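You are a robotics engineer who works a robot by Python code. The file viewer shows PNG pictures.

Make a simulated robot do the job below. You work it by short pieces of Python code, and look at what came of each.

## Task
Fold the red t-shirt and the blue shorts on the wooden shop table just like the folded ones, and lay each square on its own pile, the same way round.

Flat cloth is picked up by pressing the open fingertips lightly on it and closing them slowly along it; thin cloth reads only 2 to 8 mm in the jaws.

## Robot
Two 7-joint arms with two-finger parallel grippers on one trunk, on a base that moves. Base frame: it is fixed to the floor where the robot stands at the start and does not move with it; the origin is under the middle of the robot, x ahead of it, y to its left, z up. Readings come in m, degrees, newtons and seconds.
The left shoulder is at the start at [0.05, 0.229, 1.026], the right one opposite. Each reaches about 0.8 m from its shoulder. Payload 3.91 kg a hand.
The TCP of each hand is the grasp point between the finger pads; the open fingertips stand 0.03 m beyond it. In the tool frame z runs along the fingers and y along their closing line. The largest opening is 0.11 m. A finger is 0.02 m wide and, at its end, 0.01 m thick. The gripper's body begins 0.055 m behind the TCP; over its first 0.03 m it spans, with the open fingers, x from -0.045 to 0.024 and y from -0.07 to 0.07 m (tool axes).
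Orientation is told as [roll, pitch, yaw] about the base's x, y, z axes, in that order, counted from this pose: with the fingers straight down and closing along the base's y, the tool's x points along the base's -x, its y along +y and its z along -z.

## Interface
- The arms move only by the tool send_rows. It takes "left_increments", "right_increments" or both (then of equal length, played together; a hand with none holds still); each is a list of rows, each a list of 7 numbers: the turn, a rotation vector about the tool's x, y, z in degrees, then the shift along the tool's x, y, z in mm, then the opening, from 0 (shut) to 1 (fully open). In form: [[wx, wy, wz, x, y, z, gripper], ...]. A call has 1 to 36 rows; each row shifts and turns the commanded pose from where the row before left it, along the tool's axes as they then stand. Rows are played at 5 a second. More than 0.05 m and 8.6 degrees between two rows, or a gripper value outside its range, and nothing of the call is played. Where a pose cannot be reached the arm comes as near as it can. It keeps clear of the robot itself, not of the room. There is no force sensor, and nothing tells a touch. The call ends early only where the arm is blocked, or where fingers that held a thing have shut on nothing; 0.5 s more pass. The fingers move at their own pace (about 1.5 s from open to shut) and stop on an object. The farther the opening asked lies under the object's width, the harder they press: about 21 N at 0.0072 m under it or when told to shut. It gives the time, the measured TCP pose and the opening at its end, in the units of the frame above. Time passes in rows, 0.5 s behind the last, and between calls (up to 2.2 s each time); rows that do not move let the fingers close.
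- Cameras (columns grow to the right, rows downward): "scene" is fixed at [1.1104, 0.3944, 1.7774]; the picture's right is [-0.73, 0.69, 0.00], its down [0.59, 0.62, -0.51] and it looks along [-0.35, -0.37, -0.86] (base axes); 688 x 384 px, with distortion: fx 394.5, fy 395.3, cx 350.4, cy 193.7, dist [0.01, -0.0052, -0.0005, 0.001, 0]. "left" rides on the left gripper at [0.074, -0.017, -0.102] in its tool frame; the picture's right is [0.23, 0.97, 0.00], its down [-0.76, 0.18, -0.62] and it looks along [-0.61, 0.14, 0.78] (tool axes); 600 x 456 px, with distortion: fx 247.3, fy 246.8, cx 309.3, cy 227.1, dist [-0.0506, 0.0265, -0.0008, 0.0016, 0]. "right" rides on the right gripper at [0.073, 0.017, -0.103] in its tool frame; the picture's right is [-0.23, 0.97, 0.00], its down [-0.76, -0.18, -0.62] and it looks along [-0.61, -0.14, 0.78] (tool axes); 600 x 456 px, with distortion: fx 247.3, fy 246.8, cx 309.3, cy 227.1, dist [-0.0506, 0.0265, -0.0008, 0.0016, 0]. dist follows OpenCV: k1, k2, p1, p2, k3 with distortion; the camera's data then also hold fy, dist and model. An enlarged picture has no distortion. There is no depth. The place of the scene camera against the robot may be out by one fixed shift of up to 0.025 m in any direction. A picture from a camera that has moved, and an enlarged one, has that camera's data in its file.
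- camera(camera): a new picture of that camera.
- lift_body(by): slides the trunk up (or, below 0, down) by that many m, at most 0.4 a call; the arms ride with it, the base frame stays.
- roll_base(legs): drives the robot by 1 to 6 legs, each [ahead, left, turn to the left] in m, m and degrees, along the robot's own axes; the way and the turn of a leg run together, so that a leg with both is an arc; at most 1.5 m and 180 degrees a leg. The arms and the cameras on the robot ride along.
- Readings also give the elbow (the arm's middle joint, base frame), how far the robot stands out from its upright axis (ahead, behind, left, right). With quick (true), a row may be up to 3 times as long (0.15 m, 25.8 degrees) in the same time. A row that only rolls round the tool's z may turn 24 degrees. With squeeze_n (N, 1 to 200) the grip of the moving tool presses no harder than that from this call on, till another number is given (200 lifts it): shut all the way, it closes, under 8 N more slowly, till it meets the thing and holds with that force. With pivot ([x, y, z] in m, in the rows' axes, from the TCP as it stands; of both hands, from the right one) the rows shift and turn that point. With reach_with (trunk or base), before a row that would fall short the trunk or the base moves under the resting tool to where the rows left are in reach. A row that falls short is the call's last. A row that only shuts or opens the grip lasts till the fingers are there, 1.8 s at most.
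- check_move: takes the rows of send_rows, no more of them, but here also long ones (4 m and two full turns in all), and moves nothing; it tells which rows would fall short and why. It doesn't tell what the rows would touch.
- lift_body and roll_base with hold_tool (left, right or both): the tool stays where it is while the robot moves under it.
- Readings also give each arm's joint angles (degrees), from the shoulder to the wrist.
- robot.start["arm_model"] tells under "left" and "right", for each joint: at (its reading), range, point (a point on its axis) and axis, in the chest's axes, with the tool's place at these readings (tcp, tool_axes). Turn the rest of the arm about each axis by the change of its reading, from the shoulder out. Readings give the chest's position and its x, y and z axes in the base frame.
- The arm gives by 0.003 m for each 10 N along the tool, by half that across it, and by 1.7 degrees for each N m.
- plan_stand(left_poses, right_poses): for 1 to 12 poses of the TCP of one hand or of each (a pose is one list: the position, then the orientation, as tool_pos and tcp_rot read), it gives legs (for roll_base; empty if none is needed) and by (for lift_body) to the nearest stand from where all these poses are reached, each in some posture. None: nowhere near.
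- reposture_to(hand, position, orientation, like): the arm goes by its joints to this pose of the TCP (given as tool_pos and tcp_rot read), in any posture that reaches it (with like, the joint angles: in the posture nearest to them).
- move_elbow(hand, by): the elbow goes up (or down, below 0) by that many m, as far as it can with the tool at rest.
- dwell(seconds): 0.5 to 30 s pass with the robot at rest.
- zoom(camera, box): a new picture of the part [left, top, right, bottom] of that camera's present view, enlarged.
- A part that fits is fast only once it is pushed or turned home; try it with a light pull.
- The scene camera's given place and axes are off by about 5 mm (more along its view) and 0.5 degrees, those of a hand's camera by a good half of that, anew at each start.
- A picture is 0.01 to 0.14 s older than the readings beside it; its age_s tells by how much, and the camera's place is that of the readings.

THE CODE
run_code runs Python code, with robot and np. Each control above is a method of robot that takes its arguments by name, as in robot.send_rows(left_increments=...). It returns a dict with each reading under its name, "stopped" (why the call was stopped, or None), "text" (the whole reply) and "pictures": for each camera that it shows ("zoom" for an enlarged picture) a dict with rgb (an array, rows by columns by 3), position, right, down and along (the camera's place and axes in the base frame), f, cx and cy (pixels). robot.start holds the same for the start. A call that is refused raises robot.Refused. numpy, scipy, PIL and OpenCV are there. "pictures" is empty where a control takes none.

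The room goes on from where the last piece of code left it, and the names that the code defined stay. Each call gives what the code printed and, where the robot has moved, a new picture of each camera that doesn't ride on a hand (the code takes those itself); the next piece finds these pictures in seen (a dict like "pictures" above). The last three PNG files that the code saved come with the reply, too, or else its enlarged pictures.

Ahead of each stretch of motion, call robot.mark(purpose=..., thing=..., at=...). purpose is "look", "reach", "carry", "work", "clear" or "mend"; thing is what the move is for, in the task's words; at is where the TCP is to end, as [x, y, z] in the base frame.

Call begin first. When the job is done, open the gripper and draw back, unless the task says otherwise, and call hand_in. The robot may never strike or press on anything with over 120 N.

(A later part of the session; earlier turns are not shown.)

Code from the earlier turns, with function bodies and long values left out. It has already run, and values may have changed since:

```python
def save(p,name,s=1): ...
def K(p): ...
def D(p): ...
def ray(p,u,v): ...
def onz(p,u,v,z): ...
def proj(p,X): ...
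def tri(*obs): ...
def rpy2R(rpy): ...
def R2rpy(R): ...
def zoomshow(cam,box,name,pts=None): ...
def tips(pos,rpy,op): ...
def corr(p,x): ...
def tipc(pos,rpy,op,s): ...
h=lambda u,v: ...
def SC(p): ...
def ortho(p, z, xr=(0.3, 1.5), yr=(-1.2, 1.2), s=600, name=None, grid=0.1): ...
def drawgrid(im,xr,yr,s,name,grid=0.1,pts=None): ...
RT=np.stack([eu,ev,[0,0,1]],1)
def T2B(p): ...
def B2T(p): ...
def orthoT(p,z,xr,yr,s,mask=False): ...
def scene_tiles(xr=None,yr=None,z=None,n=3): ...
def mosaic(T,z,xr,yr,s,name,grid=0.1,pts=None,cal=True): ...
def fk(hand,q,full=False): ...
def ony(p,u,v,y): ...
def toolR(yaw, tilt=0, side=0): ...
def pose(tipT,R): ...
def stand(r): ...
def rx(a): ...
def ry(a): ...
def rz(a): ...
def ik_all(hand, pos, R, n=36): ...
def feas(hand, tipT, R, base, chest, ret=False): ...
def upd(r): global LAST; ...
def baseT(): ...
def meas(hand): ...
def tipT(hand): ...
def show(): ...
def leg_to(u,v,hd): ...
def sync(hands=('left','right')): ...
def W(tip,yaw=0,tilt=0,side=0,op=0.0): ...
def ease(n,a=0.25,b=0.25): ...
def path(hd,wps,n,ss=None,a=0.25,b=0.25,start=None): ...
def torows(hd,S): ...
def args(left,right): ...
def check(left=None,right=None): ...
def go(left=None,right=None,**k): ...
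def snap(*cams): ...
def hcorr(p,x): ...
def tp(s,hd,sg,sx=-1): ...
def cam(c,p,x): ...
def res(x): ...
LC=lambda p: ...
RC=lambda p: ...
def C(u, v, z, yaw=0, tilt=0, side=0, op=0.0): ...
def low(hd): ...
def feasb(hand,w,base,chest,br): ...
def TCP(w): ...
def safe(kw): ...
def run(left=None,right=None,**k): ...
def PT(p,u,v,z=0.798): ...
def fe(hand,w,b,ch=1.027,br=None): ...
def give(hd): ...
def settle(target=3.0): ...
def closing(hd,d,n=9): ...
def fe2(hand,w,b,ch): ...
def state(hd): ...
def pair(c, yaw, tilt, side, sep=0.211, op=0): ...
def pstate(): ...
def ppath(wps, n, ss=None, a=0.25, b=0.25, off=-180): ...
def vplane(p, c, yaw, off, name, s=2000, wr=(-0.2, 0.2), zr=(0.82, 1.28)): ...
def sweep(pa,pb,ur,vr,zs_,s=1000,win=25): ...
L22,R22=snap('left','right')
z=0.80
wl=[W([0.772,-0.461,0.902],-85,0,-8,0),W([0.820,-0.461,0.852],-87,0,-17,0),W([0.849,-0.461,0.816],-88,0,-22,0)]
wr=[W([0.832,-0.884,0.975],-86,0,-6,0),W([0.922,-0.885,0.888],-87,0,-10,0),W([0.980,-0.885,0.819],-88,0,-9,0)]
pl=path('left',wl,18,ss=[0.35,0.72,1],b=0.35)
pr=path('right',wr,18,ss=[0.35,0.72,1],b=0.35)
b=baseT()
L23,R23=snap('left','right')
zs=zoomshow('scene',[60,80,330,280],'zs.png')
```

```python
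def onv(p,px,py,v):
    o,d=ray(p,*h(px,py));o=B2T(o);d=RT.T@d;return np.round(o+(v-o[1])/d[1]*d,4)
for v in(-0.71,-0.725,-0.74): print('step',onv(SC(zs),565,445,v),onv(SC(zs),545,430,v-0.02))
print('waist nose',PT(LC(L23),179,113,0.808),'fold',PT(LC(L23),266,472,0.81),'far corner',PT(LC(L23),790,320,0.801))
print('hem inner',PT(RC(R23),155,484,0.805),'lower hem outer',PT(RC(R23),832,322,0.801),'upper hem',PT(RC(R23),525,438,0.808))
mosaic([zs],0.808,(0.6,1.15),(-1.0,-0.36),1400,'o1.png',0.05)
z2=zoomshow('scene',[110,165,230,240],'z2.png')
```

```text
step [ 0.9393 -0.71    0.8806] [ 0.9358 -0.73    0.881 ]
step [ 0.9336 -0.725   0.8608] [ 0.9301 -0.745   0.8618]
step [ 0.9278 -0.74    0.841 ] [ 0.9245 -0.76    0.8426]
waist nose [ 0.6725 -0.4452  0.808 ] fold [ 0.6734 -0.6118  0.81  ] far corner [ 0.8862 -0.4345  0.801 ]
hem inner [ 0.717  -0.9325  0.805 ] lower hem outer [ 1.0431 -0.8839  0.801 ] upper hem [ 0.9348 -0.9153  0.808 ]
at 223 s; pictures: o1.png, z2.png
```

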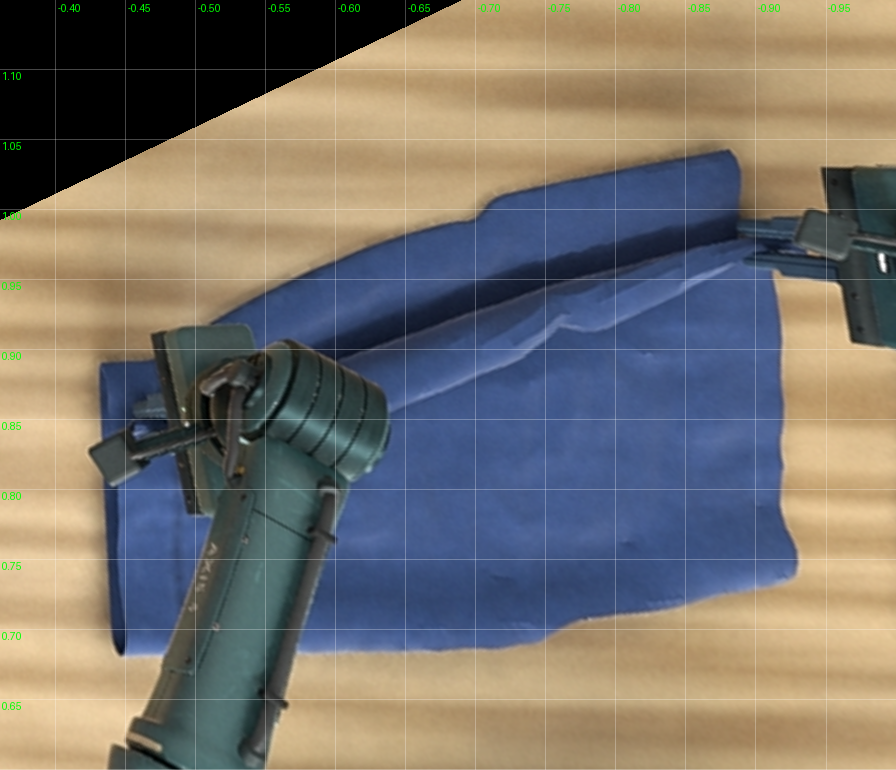

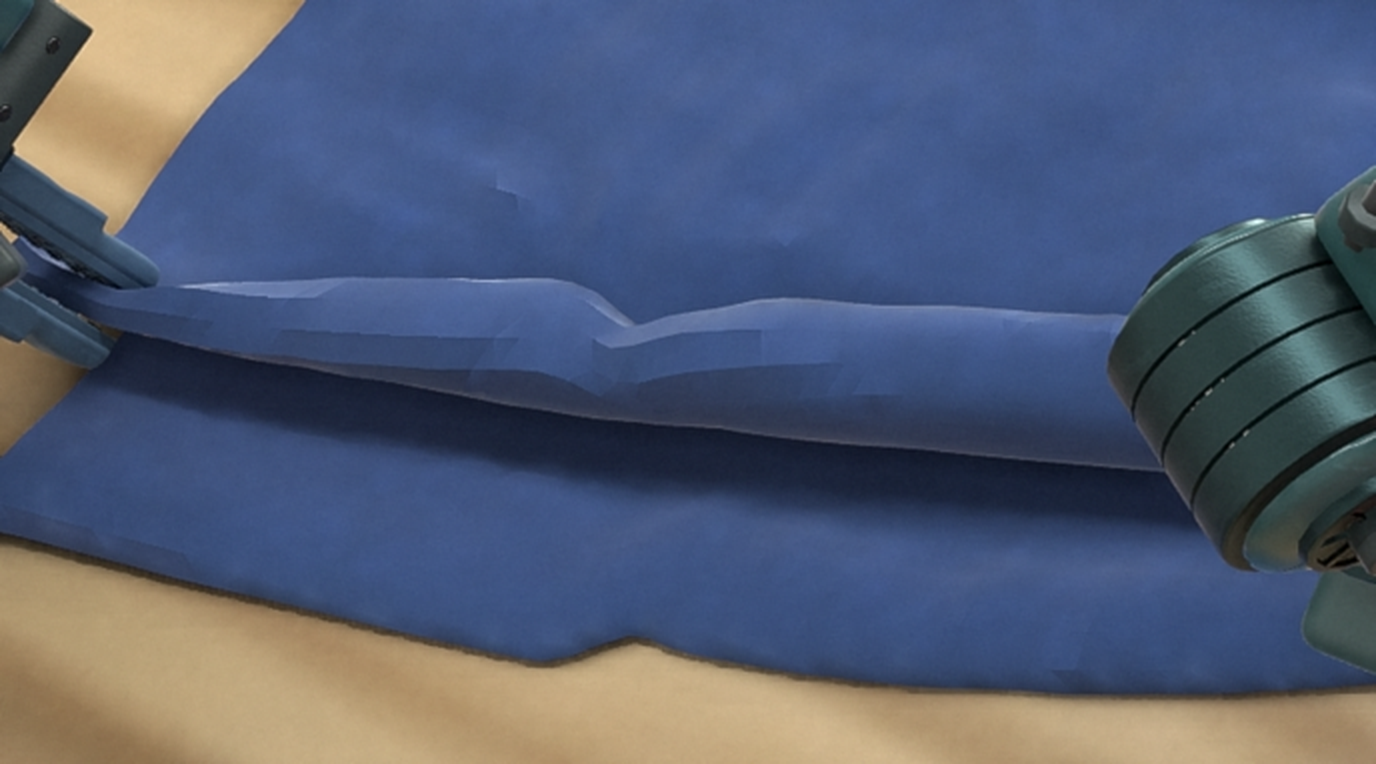

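```python
wl=[W([0.872,-0.461,0.820],-88,0,-9,0.05),W([0.902,-0.461,0.828],-87,0,0,0.06),W([0.895,-0.475,0.885],-78,0,0,0.06)]
wr=[W([1.004,-0.885,0.824],-88,0,-2,0.05),W([1.036,-0.885,0.833],-87,0,8,0.06),W([1.025,-0.87,0.89],-78,0,6,0.06)]
pl=path('left',wl,12,ss=[0.42,0.68,1],a=0.1);pr=path('right',wr,12,ss=[0.42,0.68,1],a=0.1)
b=baseT();print([ (fe('left',x,b,1.2),fe('right',y,b,1.2)) for x,y in zip(pl[1::2],pr[1::2])])
robot.mark(purpose='clear',thing='blue shorts',at=[float(x) for x in TCP(wl[-1])])
run(pl,pr)
L24,R24=snap('left','right')
zs=zoomshow('scene',[60,80,330,280],'zs.png')
```

```text
[(34, 37), (35, 40), (41, 45), (43, 45), (40, 45), (38, 43)]
left_increments 12 max deg 4.2 mm 19.2
right_increments 12 max deg 4.4 mm 19.3
every row is in reach
t 225.4 stopped None base [ 0.4   -0.71   5.141] chest [0.6207, -0.5312, 1.2033] out [0.66, 0.3, 0.47, 0.42]
  left tip [ 0.8953 -0.475   0.8856] yaw/tilt/side [-77.9   0.2   0.1] open 0.059 q [85.2, 36.7, -100.5, 85.1, 87.2, -76.1, -34.1] el [ 0.67 -0.29  1.18]
  right tip [ 1.0257 -0.87    0.8908] yaw/tilt/side [-78.2   0.1   6. ] open 0.0598 q [92.5, 26.4, -115.3, 61.5, -78.8, 64.7, -63.4] el [ 0.77 -1.03  1.21]
   left meas-cmd mm [0.2 0.1 0.6]
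   right meas-cmd mm [0.7 0.1 0.8]
at 225 s; pictures: scene, l.png, r.png, zs.png
```

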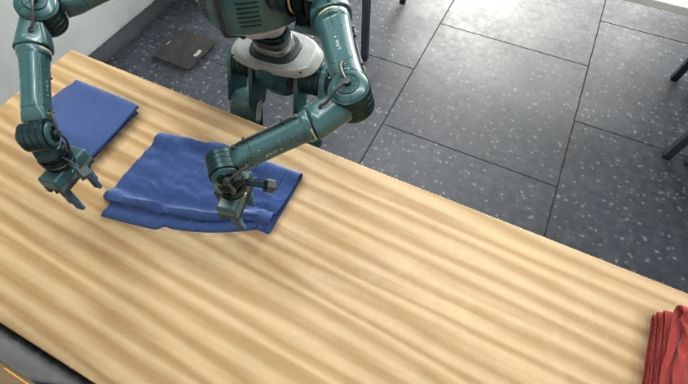

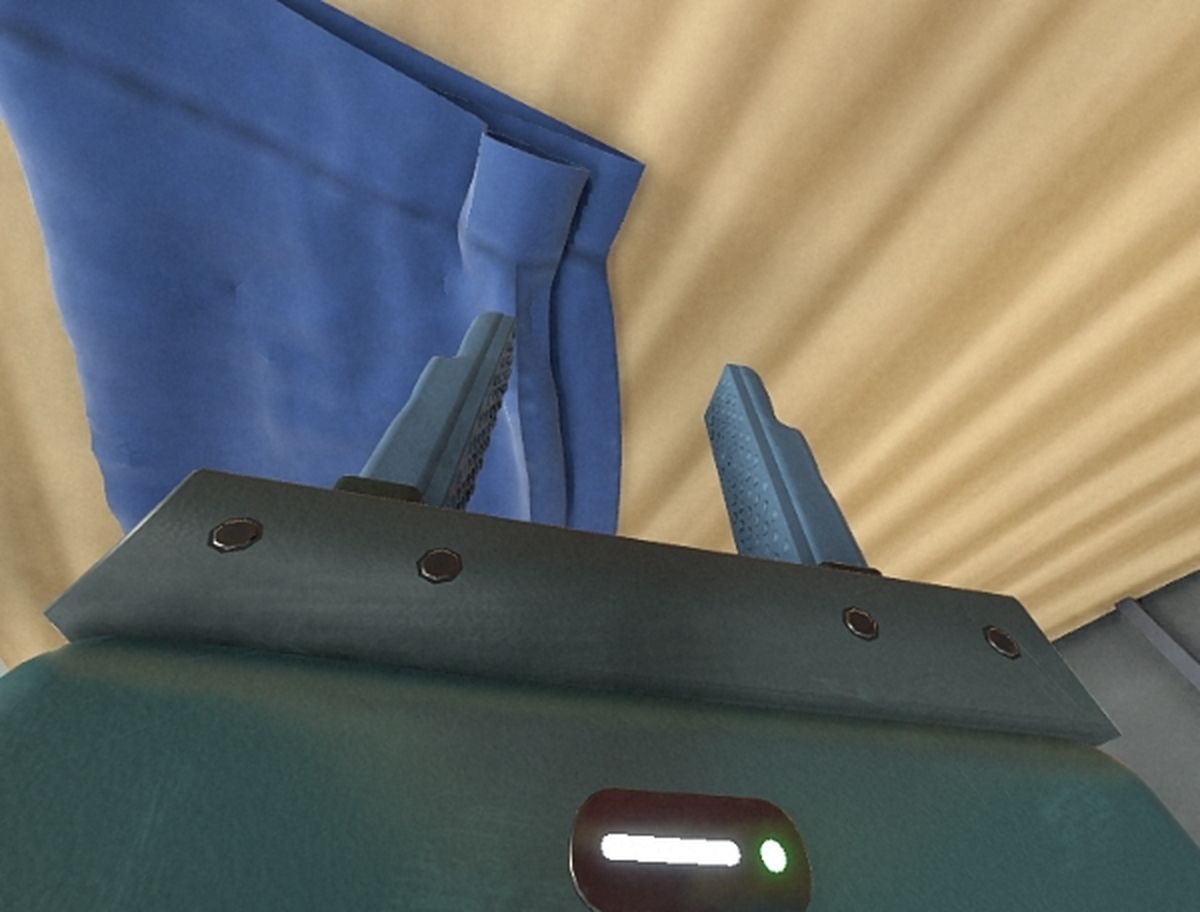

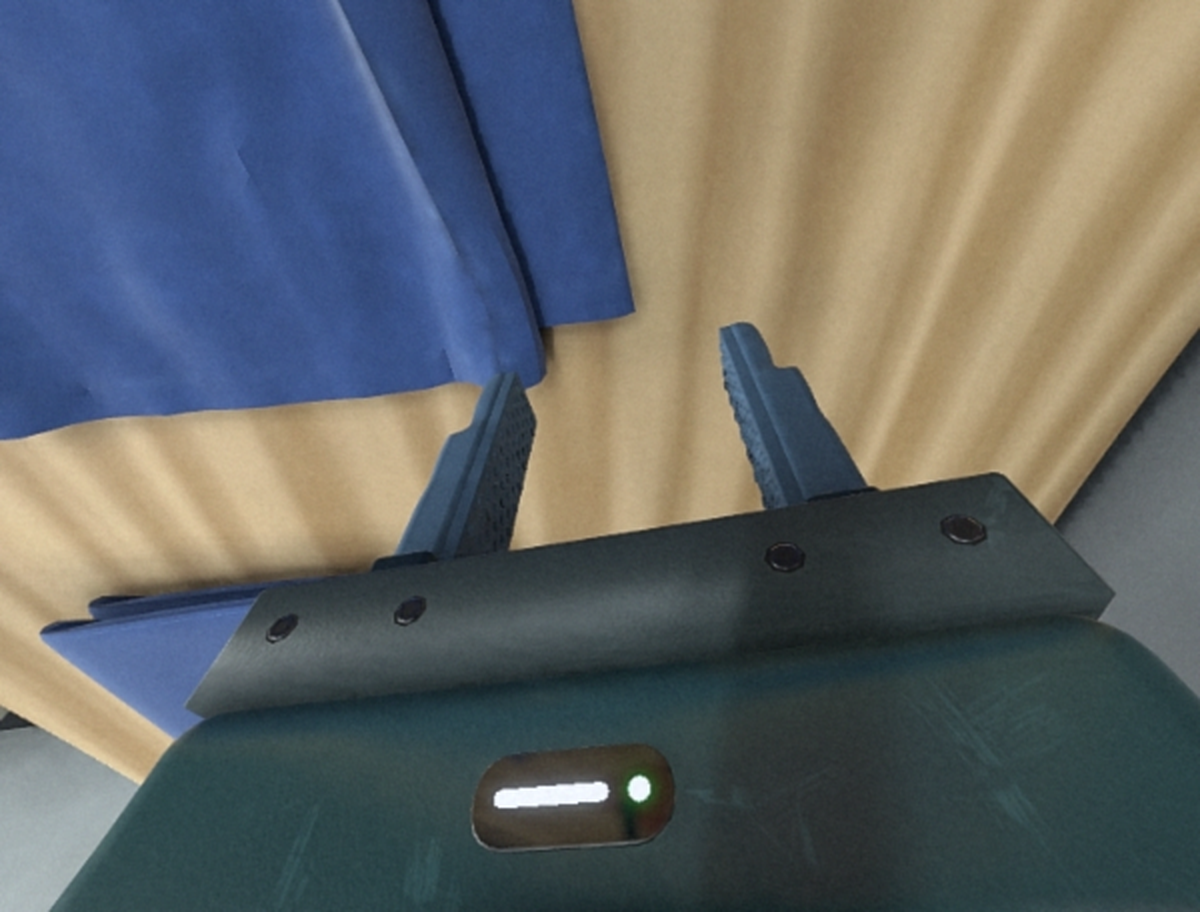

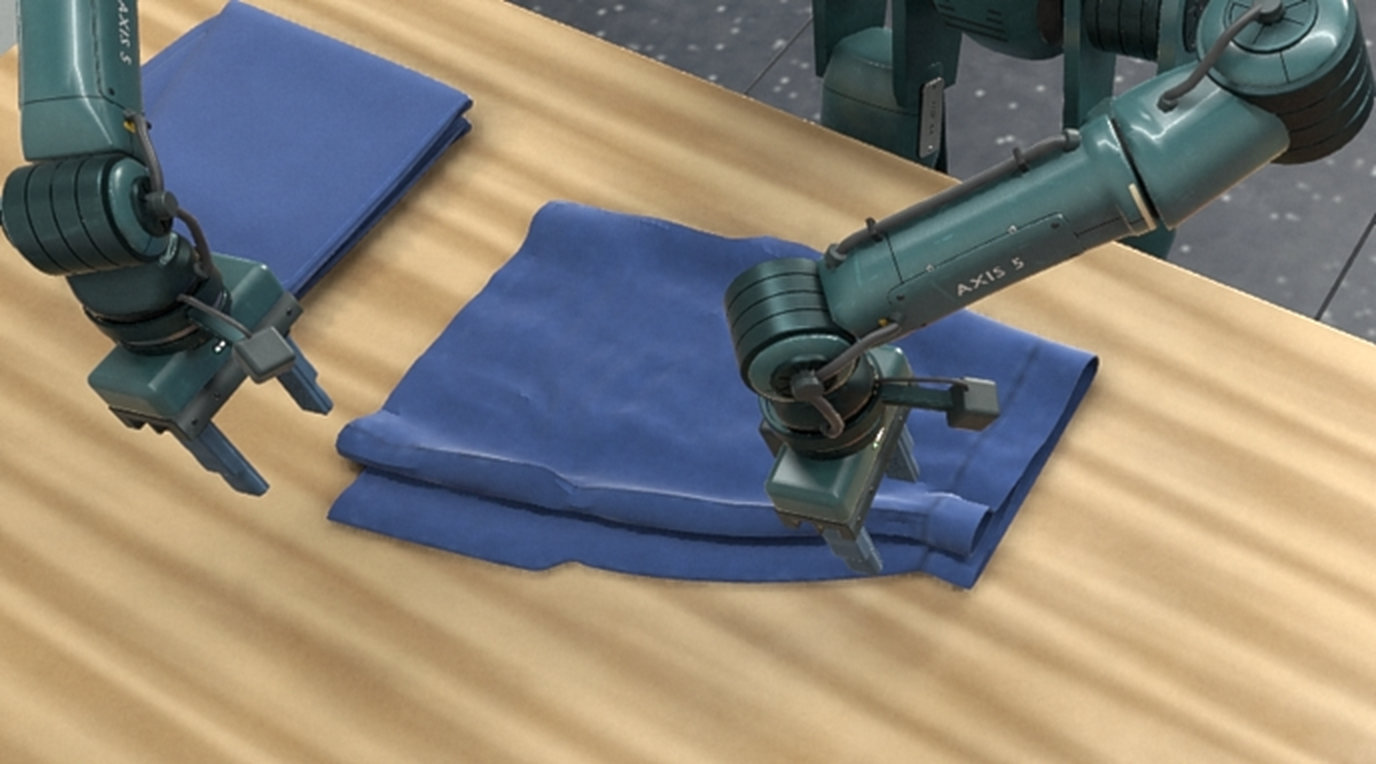

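```python
z1=zoomshow('left',[210,30,340,150],'z1.png')
z2=zoomshow('scene',[240,180,310,240],'z2.png')
mosaic([zs],0.808,(0.6,1.15),(-1.0,-0.36),1400,'o1.png',0.05)
for n,a,b_ in [('upper corner top',(LC(L24),*h(588,170)),(SC(zs),*h(992,510))),('valley',(LC(L24),*h(485,128)),(SC(zs),*h(1003,500))),('lower corner',(LC(L24),*h(644,166)),(SC(zs),*h(971,589)))]:
    X,e=tri(a,b_);print(n,np.round(B2T(X),4),np.round(e,4))
print('R upper edge',PT(RC(R24),543,370,0.812),PT(RC(R24),490,170,0.812),PT(RC(R24),432,2,0.812),'lower',PT(RC(R24),633,314,0.801),PT(RC(R24),573,2,0.801))
print('L upper edge',PT(LC(L24),550,290,0.812),PT(LC(L24),566,420,0.812),PT(LC(L24),567,520,0.812),'lower',PT(LC(L24),607,262,0.801),PT(LC(L24),621,430,0.801),PT(LC(L24),616,528,0.801))
```

```text
upper corner top [ 0.8621 -0.4251  0.8832] [0.0084 0.0084]
valley [ 0.8304 -0.4406  0.8301] [0.0042 0.0042]
lower corner [ 0.8867 -0.4348  0.7996] [0.0005 0.0005]
R upper edge [ 0.9964 -0.9067  0.812 ] [ 0.9859 -0.8226  0.812 ] [ 0.9758 -0.7758  0.812 ] lower [ 1.0406 -0.8862  0.801 ] [ 1.0205 -0.7751  0.801 ]
L upper edge [ 0.871  -0.4909  0.812 ] [ 0.9011 -0.5495  0.812 ] [ 0.9276 -0.616   0.812 ] lower [ 0.889  -0.4738  0.801 ] [ 0.932  -0.5507  0.801 ] [ 0.9617 -0.621   0.801 ]
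at 225 s; pictures: z1.png, z2.png, o1.png
```

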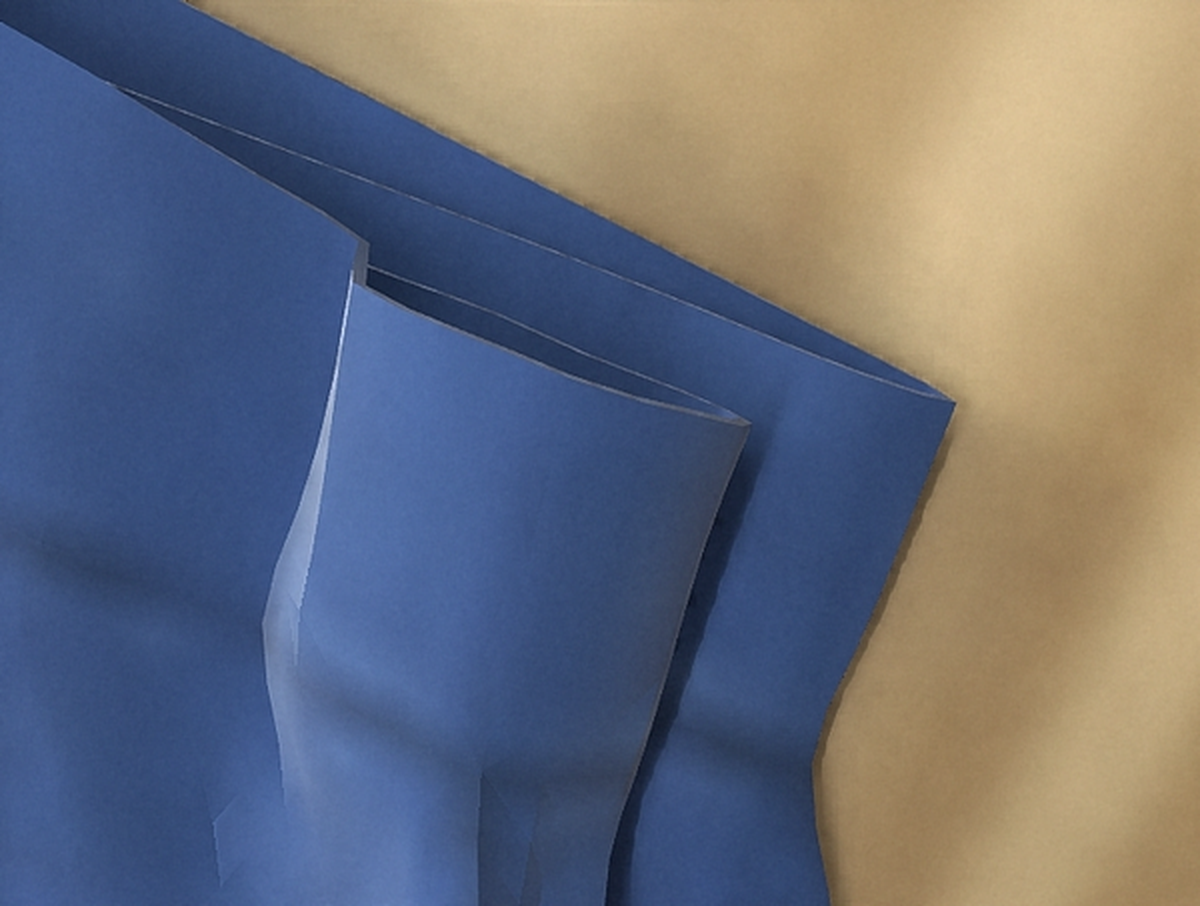

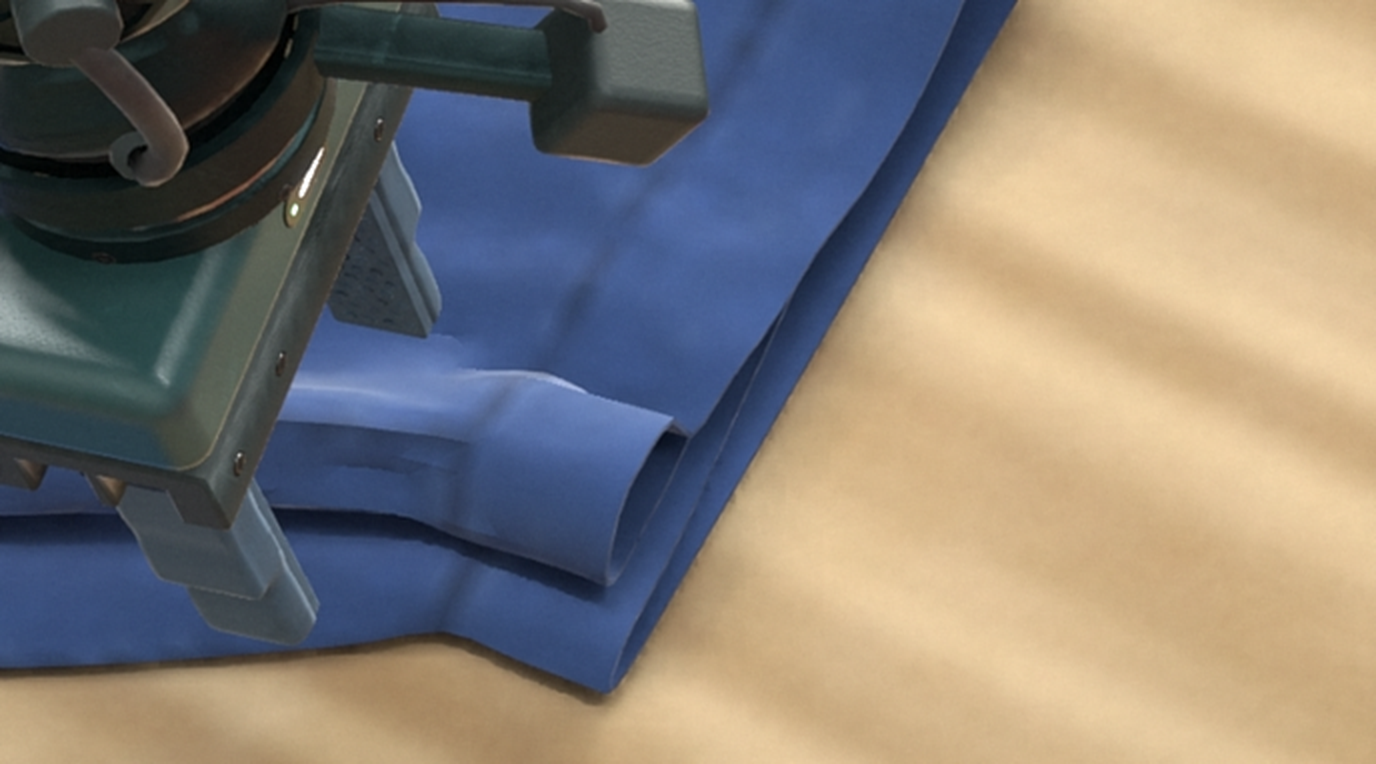

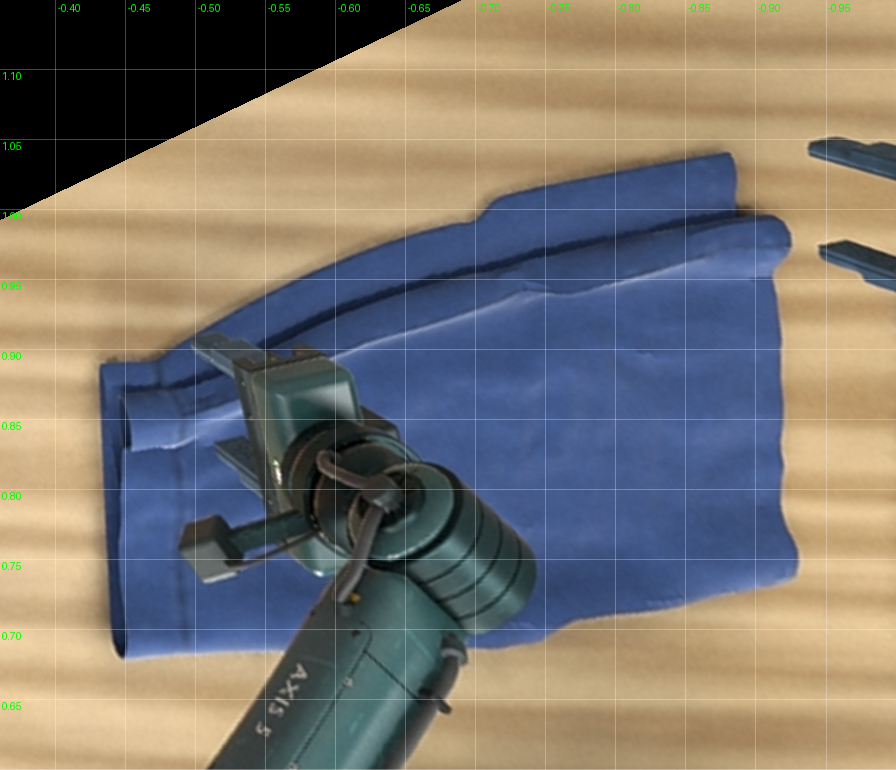

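```python
wl=[W([0.872,-0.50,0.885],-25,0,0,0.09),W([0.868,-0.518,0.842],26,0,0,0.102),W([0.878,-0.516,0.815],26,0,0,0.102),W([0.889,-0.514,0.800],26,0,0,0.102)]
wr=[W([0.985,-0.82,0.89],-32,2,3,0.09),W([0.954,-0.785,0.846],12,4,0,0.102),W([0.966,-0.784,0.819],12,4,0,0.102),W([0.979,-0.783,0.8035],12,4,0,0.102)]
ss=[0.36,0.72,0.86,1]
pl=path('left',wl,23,ss=ss,a=0.12,b=0.15);pr=path('right',wr,23,ss=ss,a=0.12,b=0.15)
b=baseT();print([ (fe('left',x,b,1.2),fe('right',y,b,1.2)) for x,y in zip(pl[::2],pr[::2])])
_=check(pl,pr)
```

```text
[(38, 43), (38, 42), (38, 41), (37, 40), (37, 39), (37, 39), (38, 39), (39, 39), (40, 37), (42, 34), (43, 32), (43, 31)]
left_increments 23 max deg 9.0 mm 11.2
right_increments 23 max deg 7.8 mm 11.4
every row is in reach
at 225 s; pictures: scene
```

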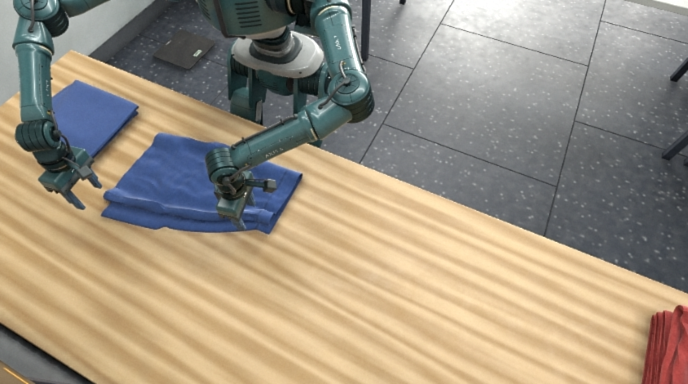

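```python
pl=path('left',wl,25,ss=ss,a=0.12,b=0.15);pr=path('right',wr,25,ss=ss,a=0.12,b=0.15)
robot.mark(purpose='work',thing='blue shorts',at=[float(x) for x in TCP(wl[-1])])
run(pl,pr);print(give('left'),give('right'))
L25,R25=snap('left','right')
zs=zoomshow('scene',[60,80,330,280],'zs.png')
```

```text
left_increments 25 max deg 8.3 mm 10.0
right_increments 25 max deg 7.2 mm 10.2
every row is in reach
t 231.0 stopped None base [ 0.4   -0.71   5.141] chest [0.6203, -0.5315, 1.2032] out [0.61, 0.3, 0.43, 0.37]
  left tip [ 0.8885 -0.5141  0.8014] yaw/tilt/side [25.8 -0.2  0.2] open 0.1017 q [75.5, 29.1, -101.5, 78.6, 80.7, -69.8, 73.0] el [ 0.69 -0.32  1.13]
  right tip [ 0.9791 -0.7829  0.8045] yaw/tilt/side [11.9  4.1  0. ] open 0.1014 q [82.4, 16.4, -114.1, 60.7, -86.1, 60.4, -141.1] el [ 0.77 -0.98  1.16]
   left meas-cmd mm [-0.4 -0.1  1.4]
   right meas-cmd mm [0.  0.1 1. ]
1.3999999999999568 0.9730784922051816
at 231 s; pictures: scene, l.png, r.png, zs.png
```

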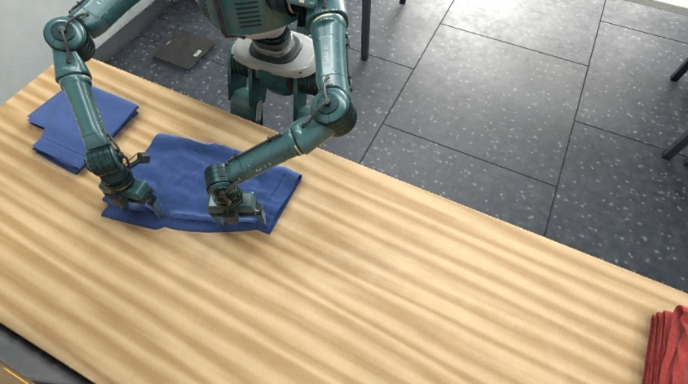

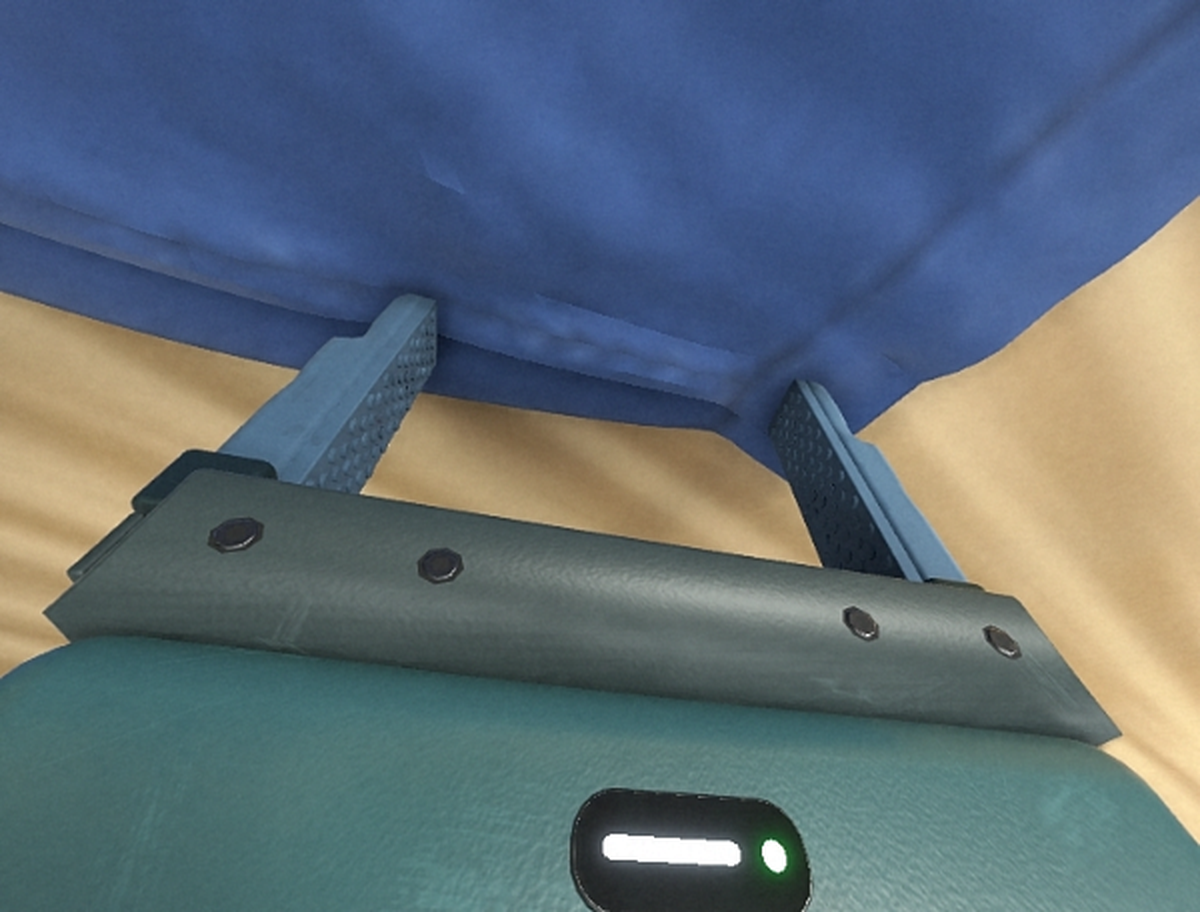

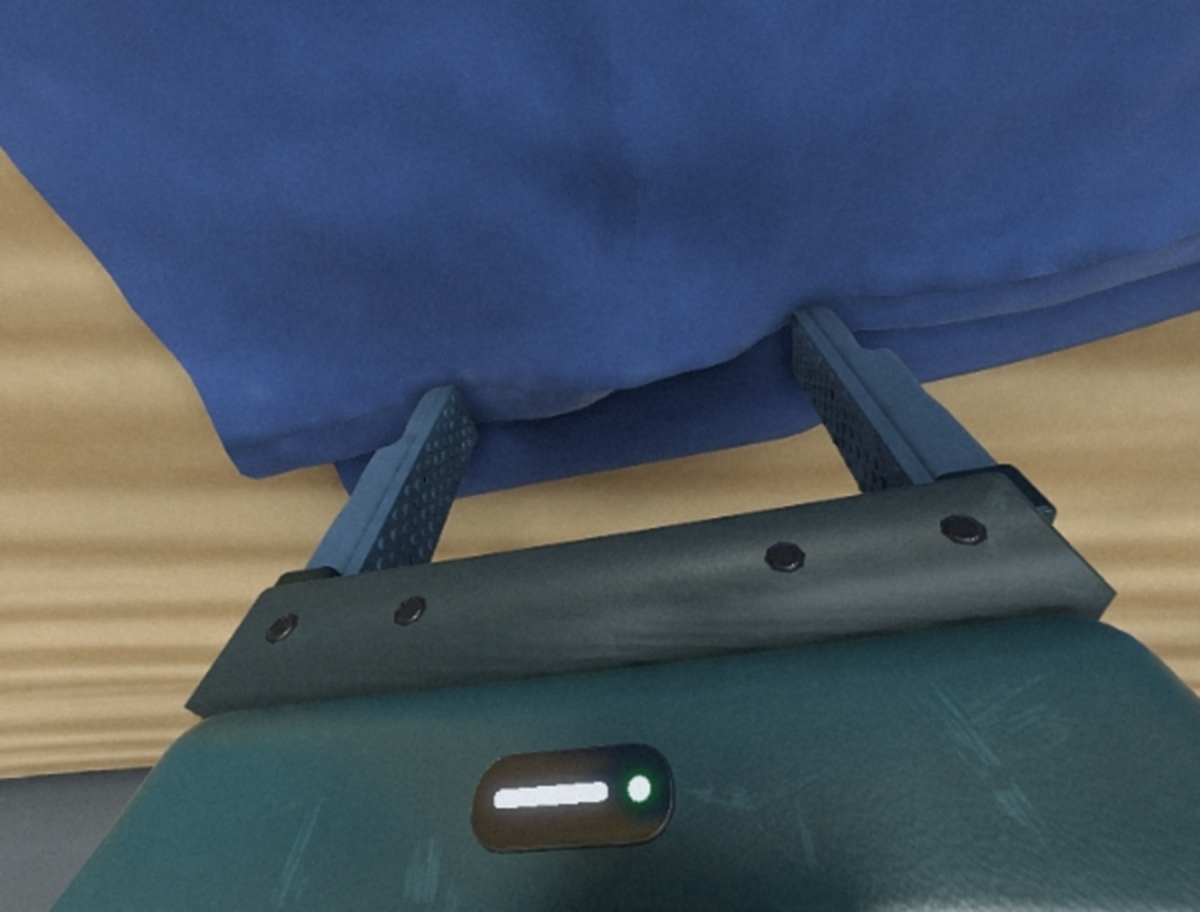

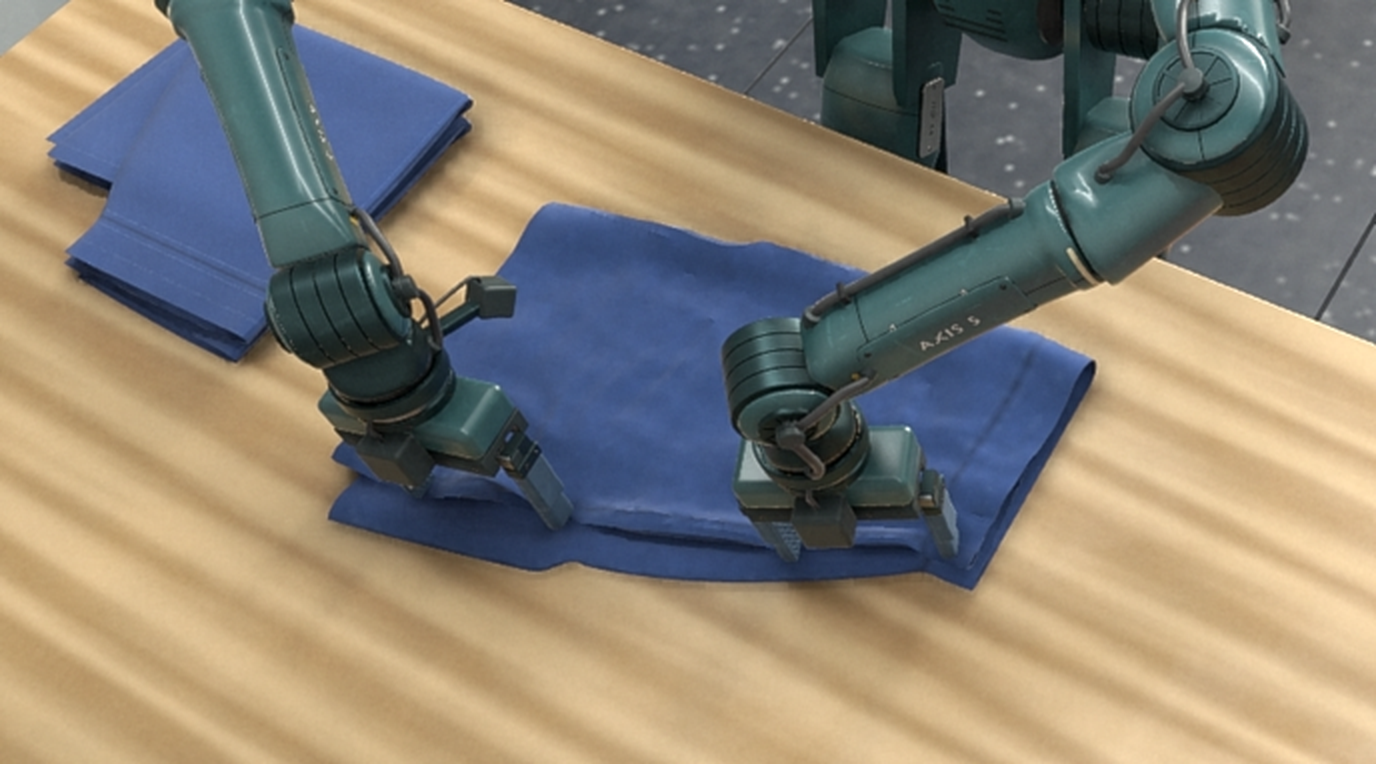

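```python
mosaic([LC(L25),RC(R25)],0.806,(0.80,1.10),(-0.95,-0.40),2200,'o1.png',0.02,cal=False)
mosaic([zs],0.808,(0.6,1.15),(-1.0,-0.36),1400,'o2.png',0.05)
```

```text
at 231 s; pictures: o1.png, o2.png
```

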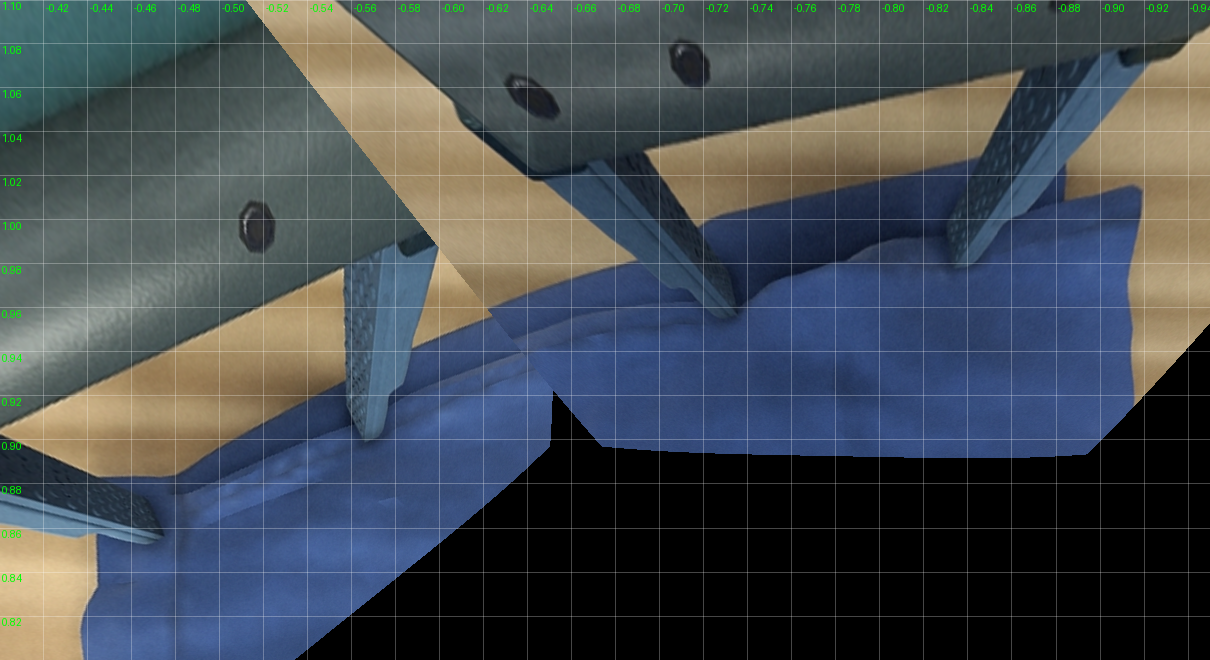

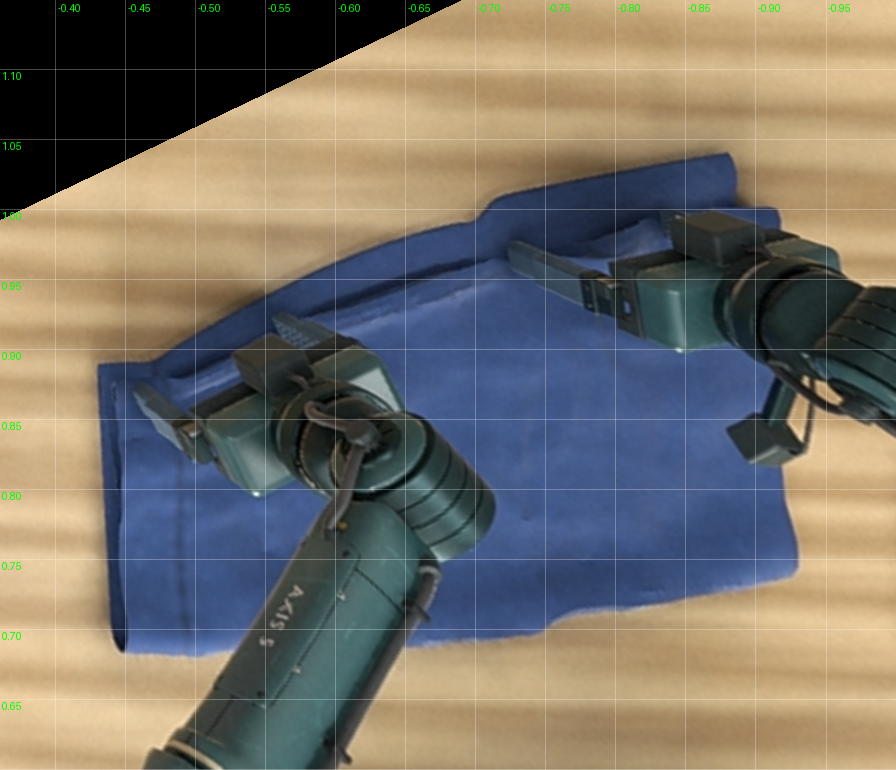

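```python
wl=[W([0.896,-0.513,0.800],26,0,0,0.102),W([0.895,-0.515,0.83],24,0,0,0.10),W([0.80,-0.60,0.875],12,0,0,0.08),W([0.716,-0.717,0.85],2,0,0,0.062)]
wr=[W([0.993,-0.782,0.8035],12,4,0,0.102),W([0.996,-0.780,0.835],11,4,0,0.10),W([0.99,-0.75,0.865],6,3,0,0.08),W([0.982,-0.712,0.853],2,3,0,0.062)]
ss=[0.2,0.36,0.68,1]
pl=path('left',wl,19,ss=ss,a=0.1,b=0.25);pr=path('right',wr,19,ss=ss,a=0.1,b=0.25)
b=baseT();print([ (fe('left',x,b,1.2),fe('right',y,b,1.2)) for x,y in zip(pl[::2],pr[::2])])
robot.mark(purpose='reach',thing='blue shorts',at=[float(x) for x in TCP(wl[-1])])
run(pl,pr)
L26,R26=snap('left','right')
zs=zoomshow('scene',[60,80,330,280],'zs.png')
```

```text
[(43, 30), (43, 28), (43, 27), (40, 29), (38, 32), (39, 35), (37, 36), (35, 34), (34, 32), (32, 31)]
left_increments 19 max deg 2.6 mm 32.0
right_increments 19 max deg 1.1 mm 15.6
every row is in reach
t 235.3 stopped None base [ 0.4   -0.71   5.141] chest [0.6206, -0.5312, 1.2034] out [0.62, 0.3, 0.32, 0.32]
  left tip [ 0.7156 -0.7174  0.8502] yaw/tilt/side [2.2 0.2 0. ] open 0.064 q [78.6, 8.7, -104.5, 106.9, 74.0, -78.2, 98.4] el [ 0.73 -0.42  1.14]
  right tip [ 0.9821 -0.7112  0.8533] yaw/tilt/side [2.2 3.2 0. ] open 0.0621 q [85.6, 6.0, -111.2, 53.3, -83.0, 68.0, -129.5] el [ 0.78 -0.92  1.17]
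   left meas-cmd mm [-0.5 -0.4  0.2]
   right meas-cmd mm [0.  0.8 0.3]
at 235 s; pictures: scene, l.png, r.png, zs.png
```

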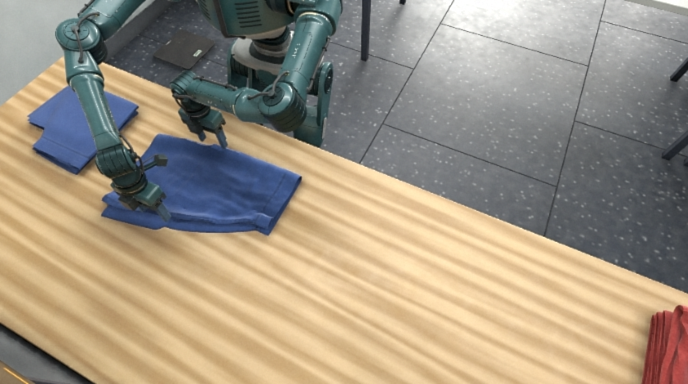

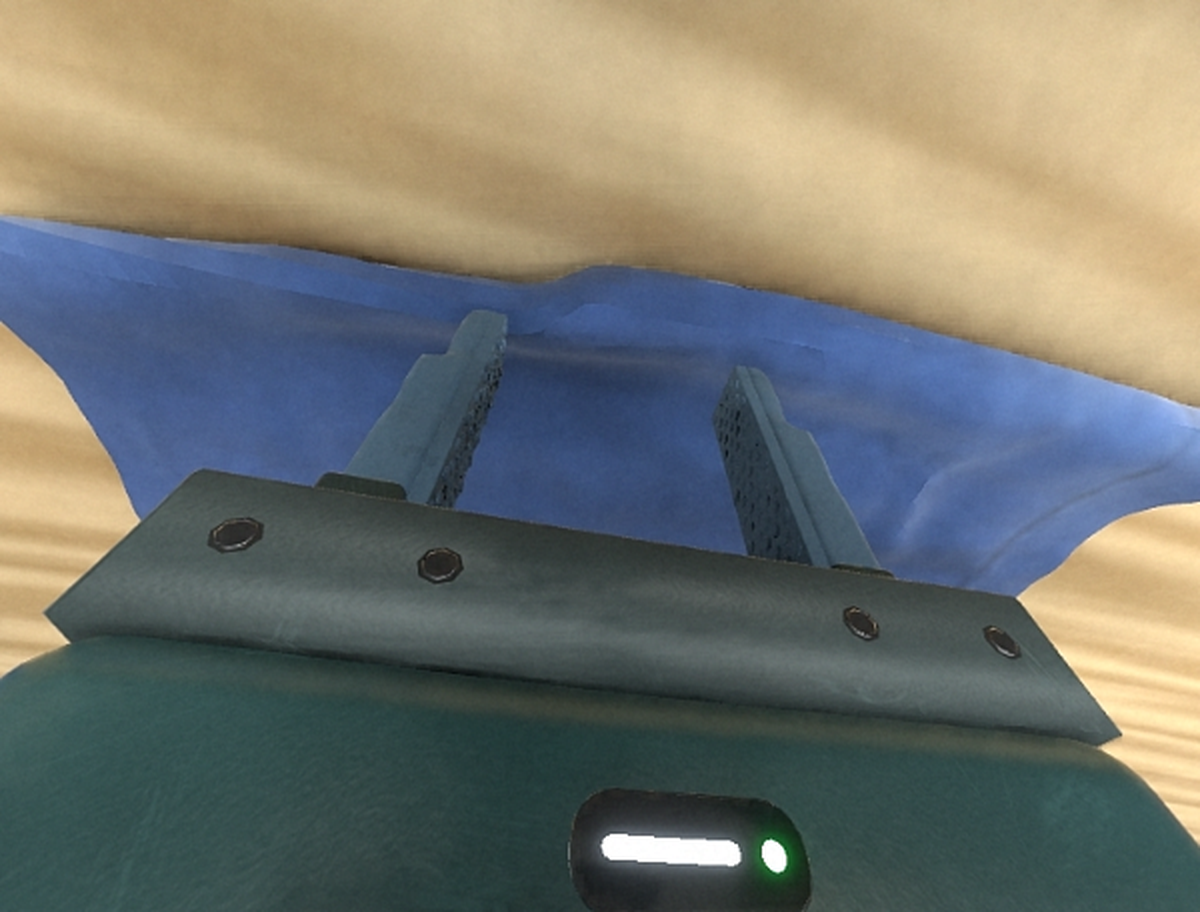

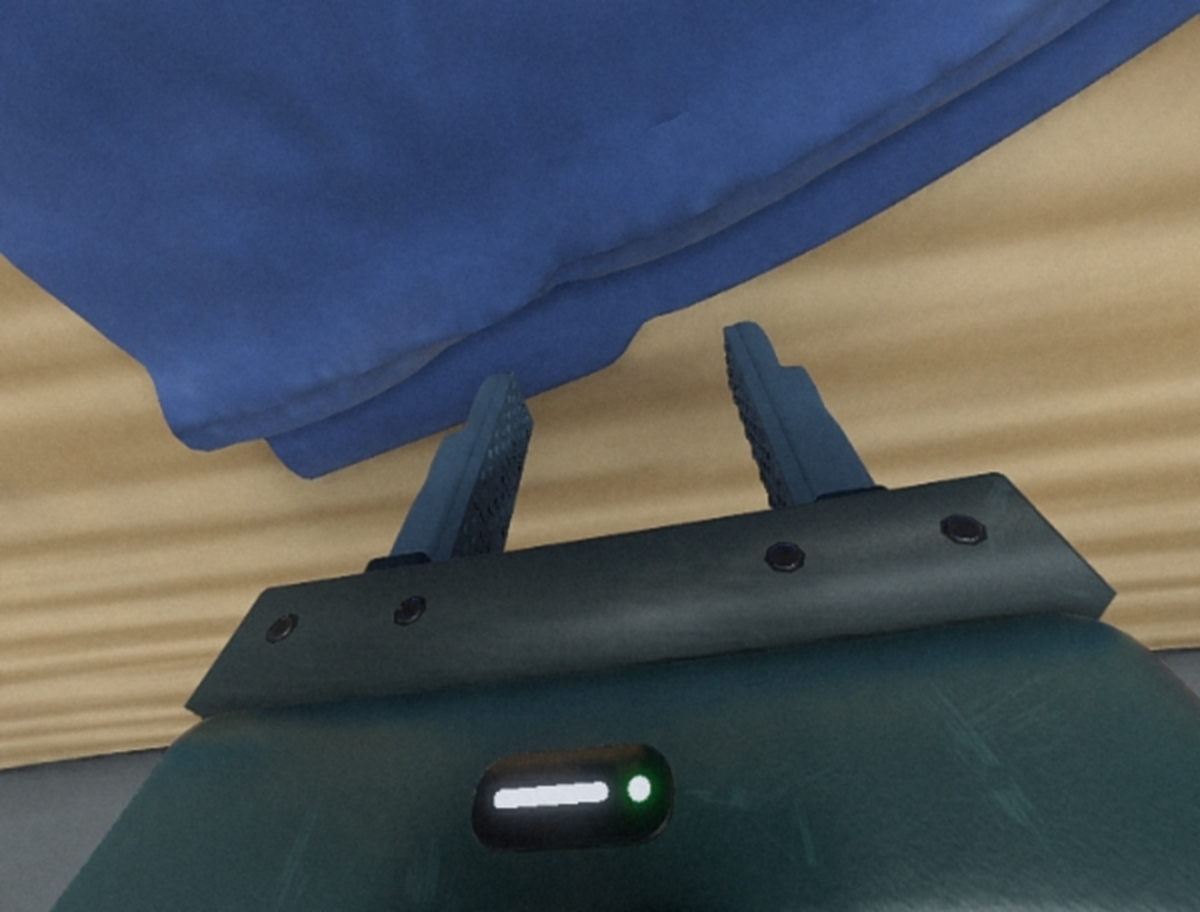

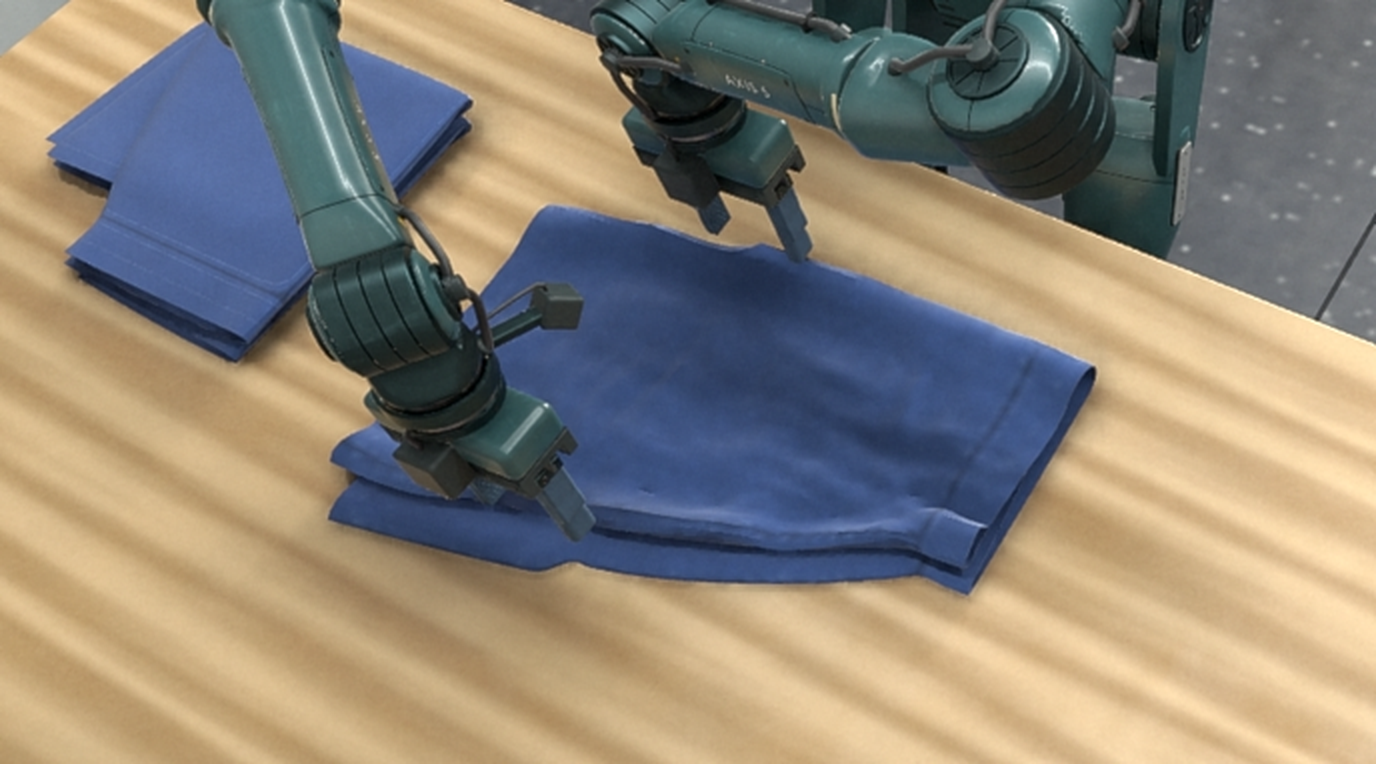

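```python
mosaic([RC(R26)],0.805,(0.86,1.08),(-0.95,-0.55),3000,'o1.png',0.02,cal=False)
mosaic([LC(L26)],0.808,(0.64,0.86),(-0.95,-0.45),2400,'o3.png',0.02,cal=False)
mosaic([zs],0.808,(0.6,1.15),(-1.0,-0.36),1400,'o2.png',0.05)
```

```text
at 235 s; pictures: o1.png, o3.png, o2.png
```

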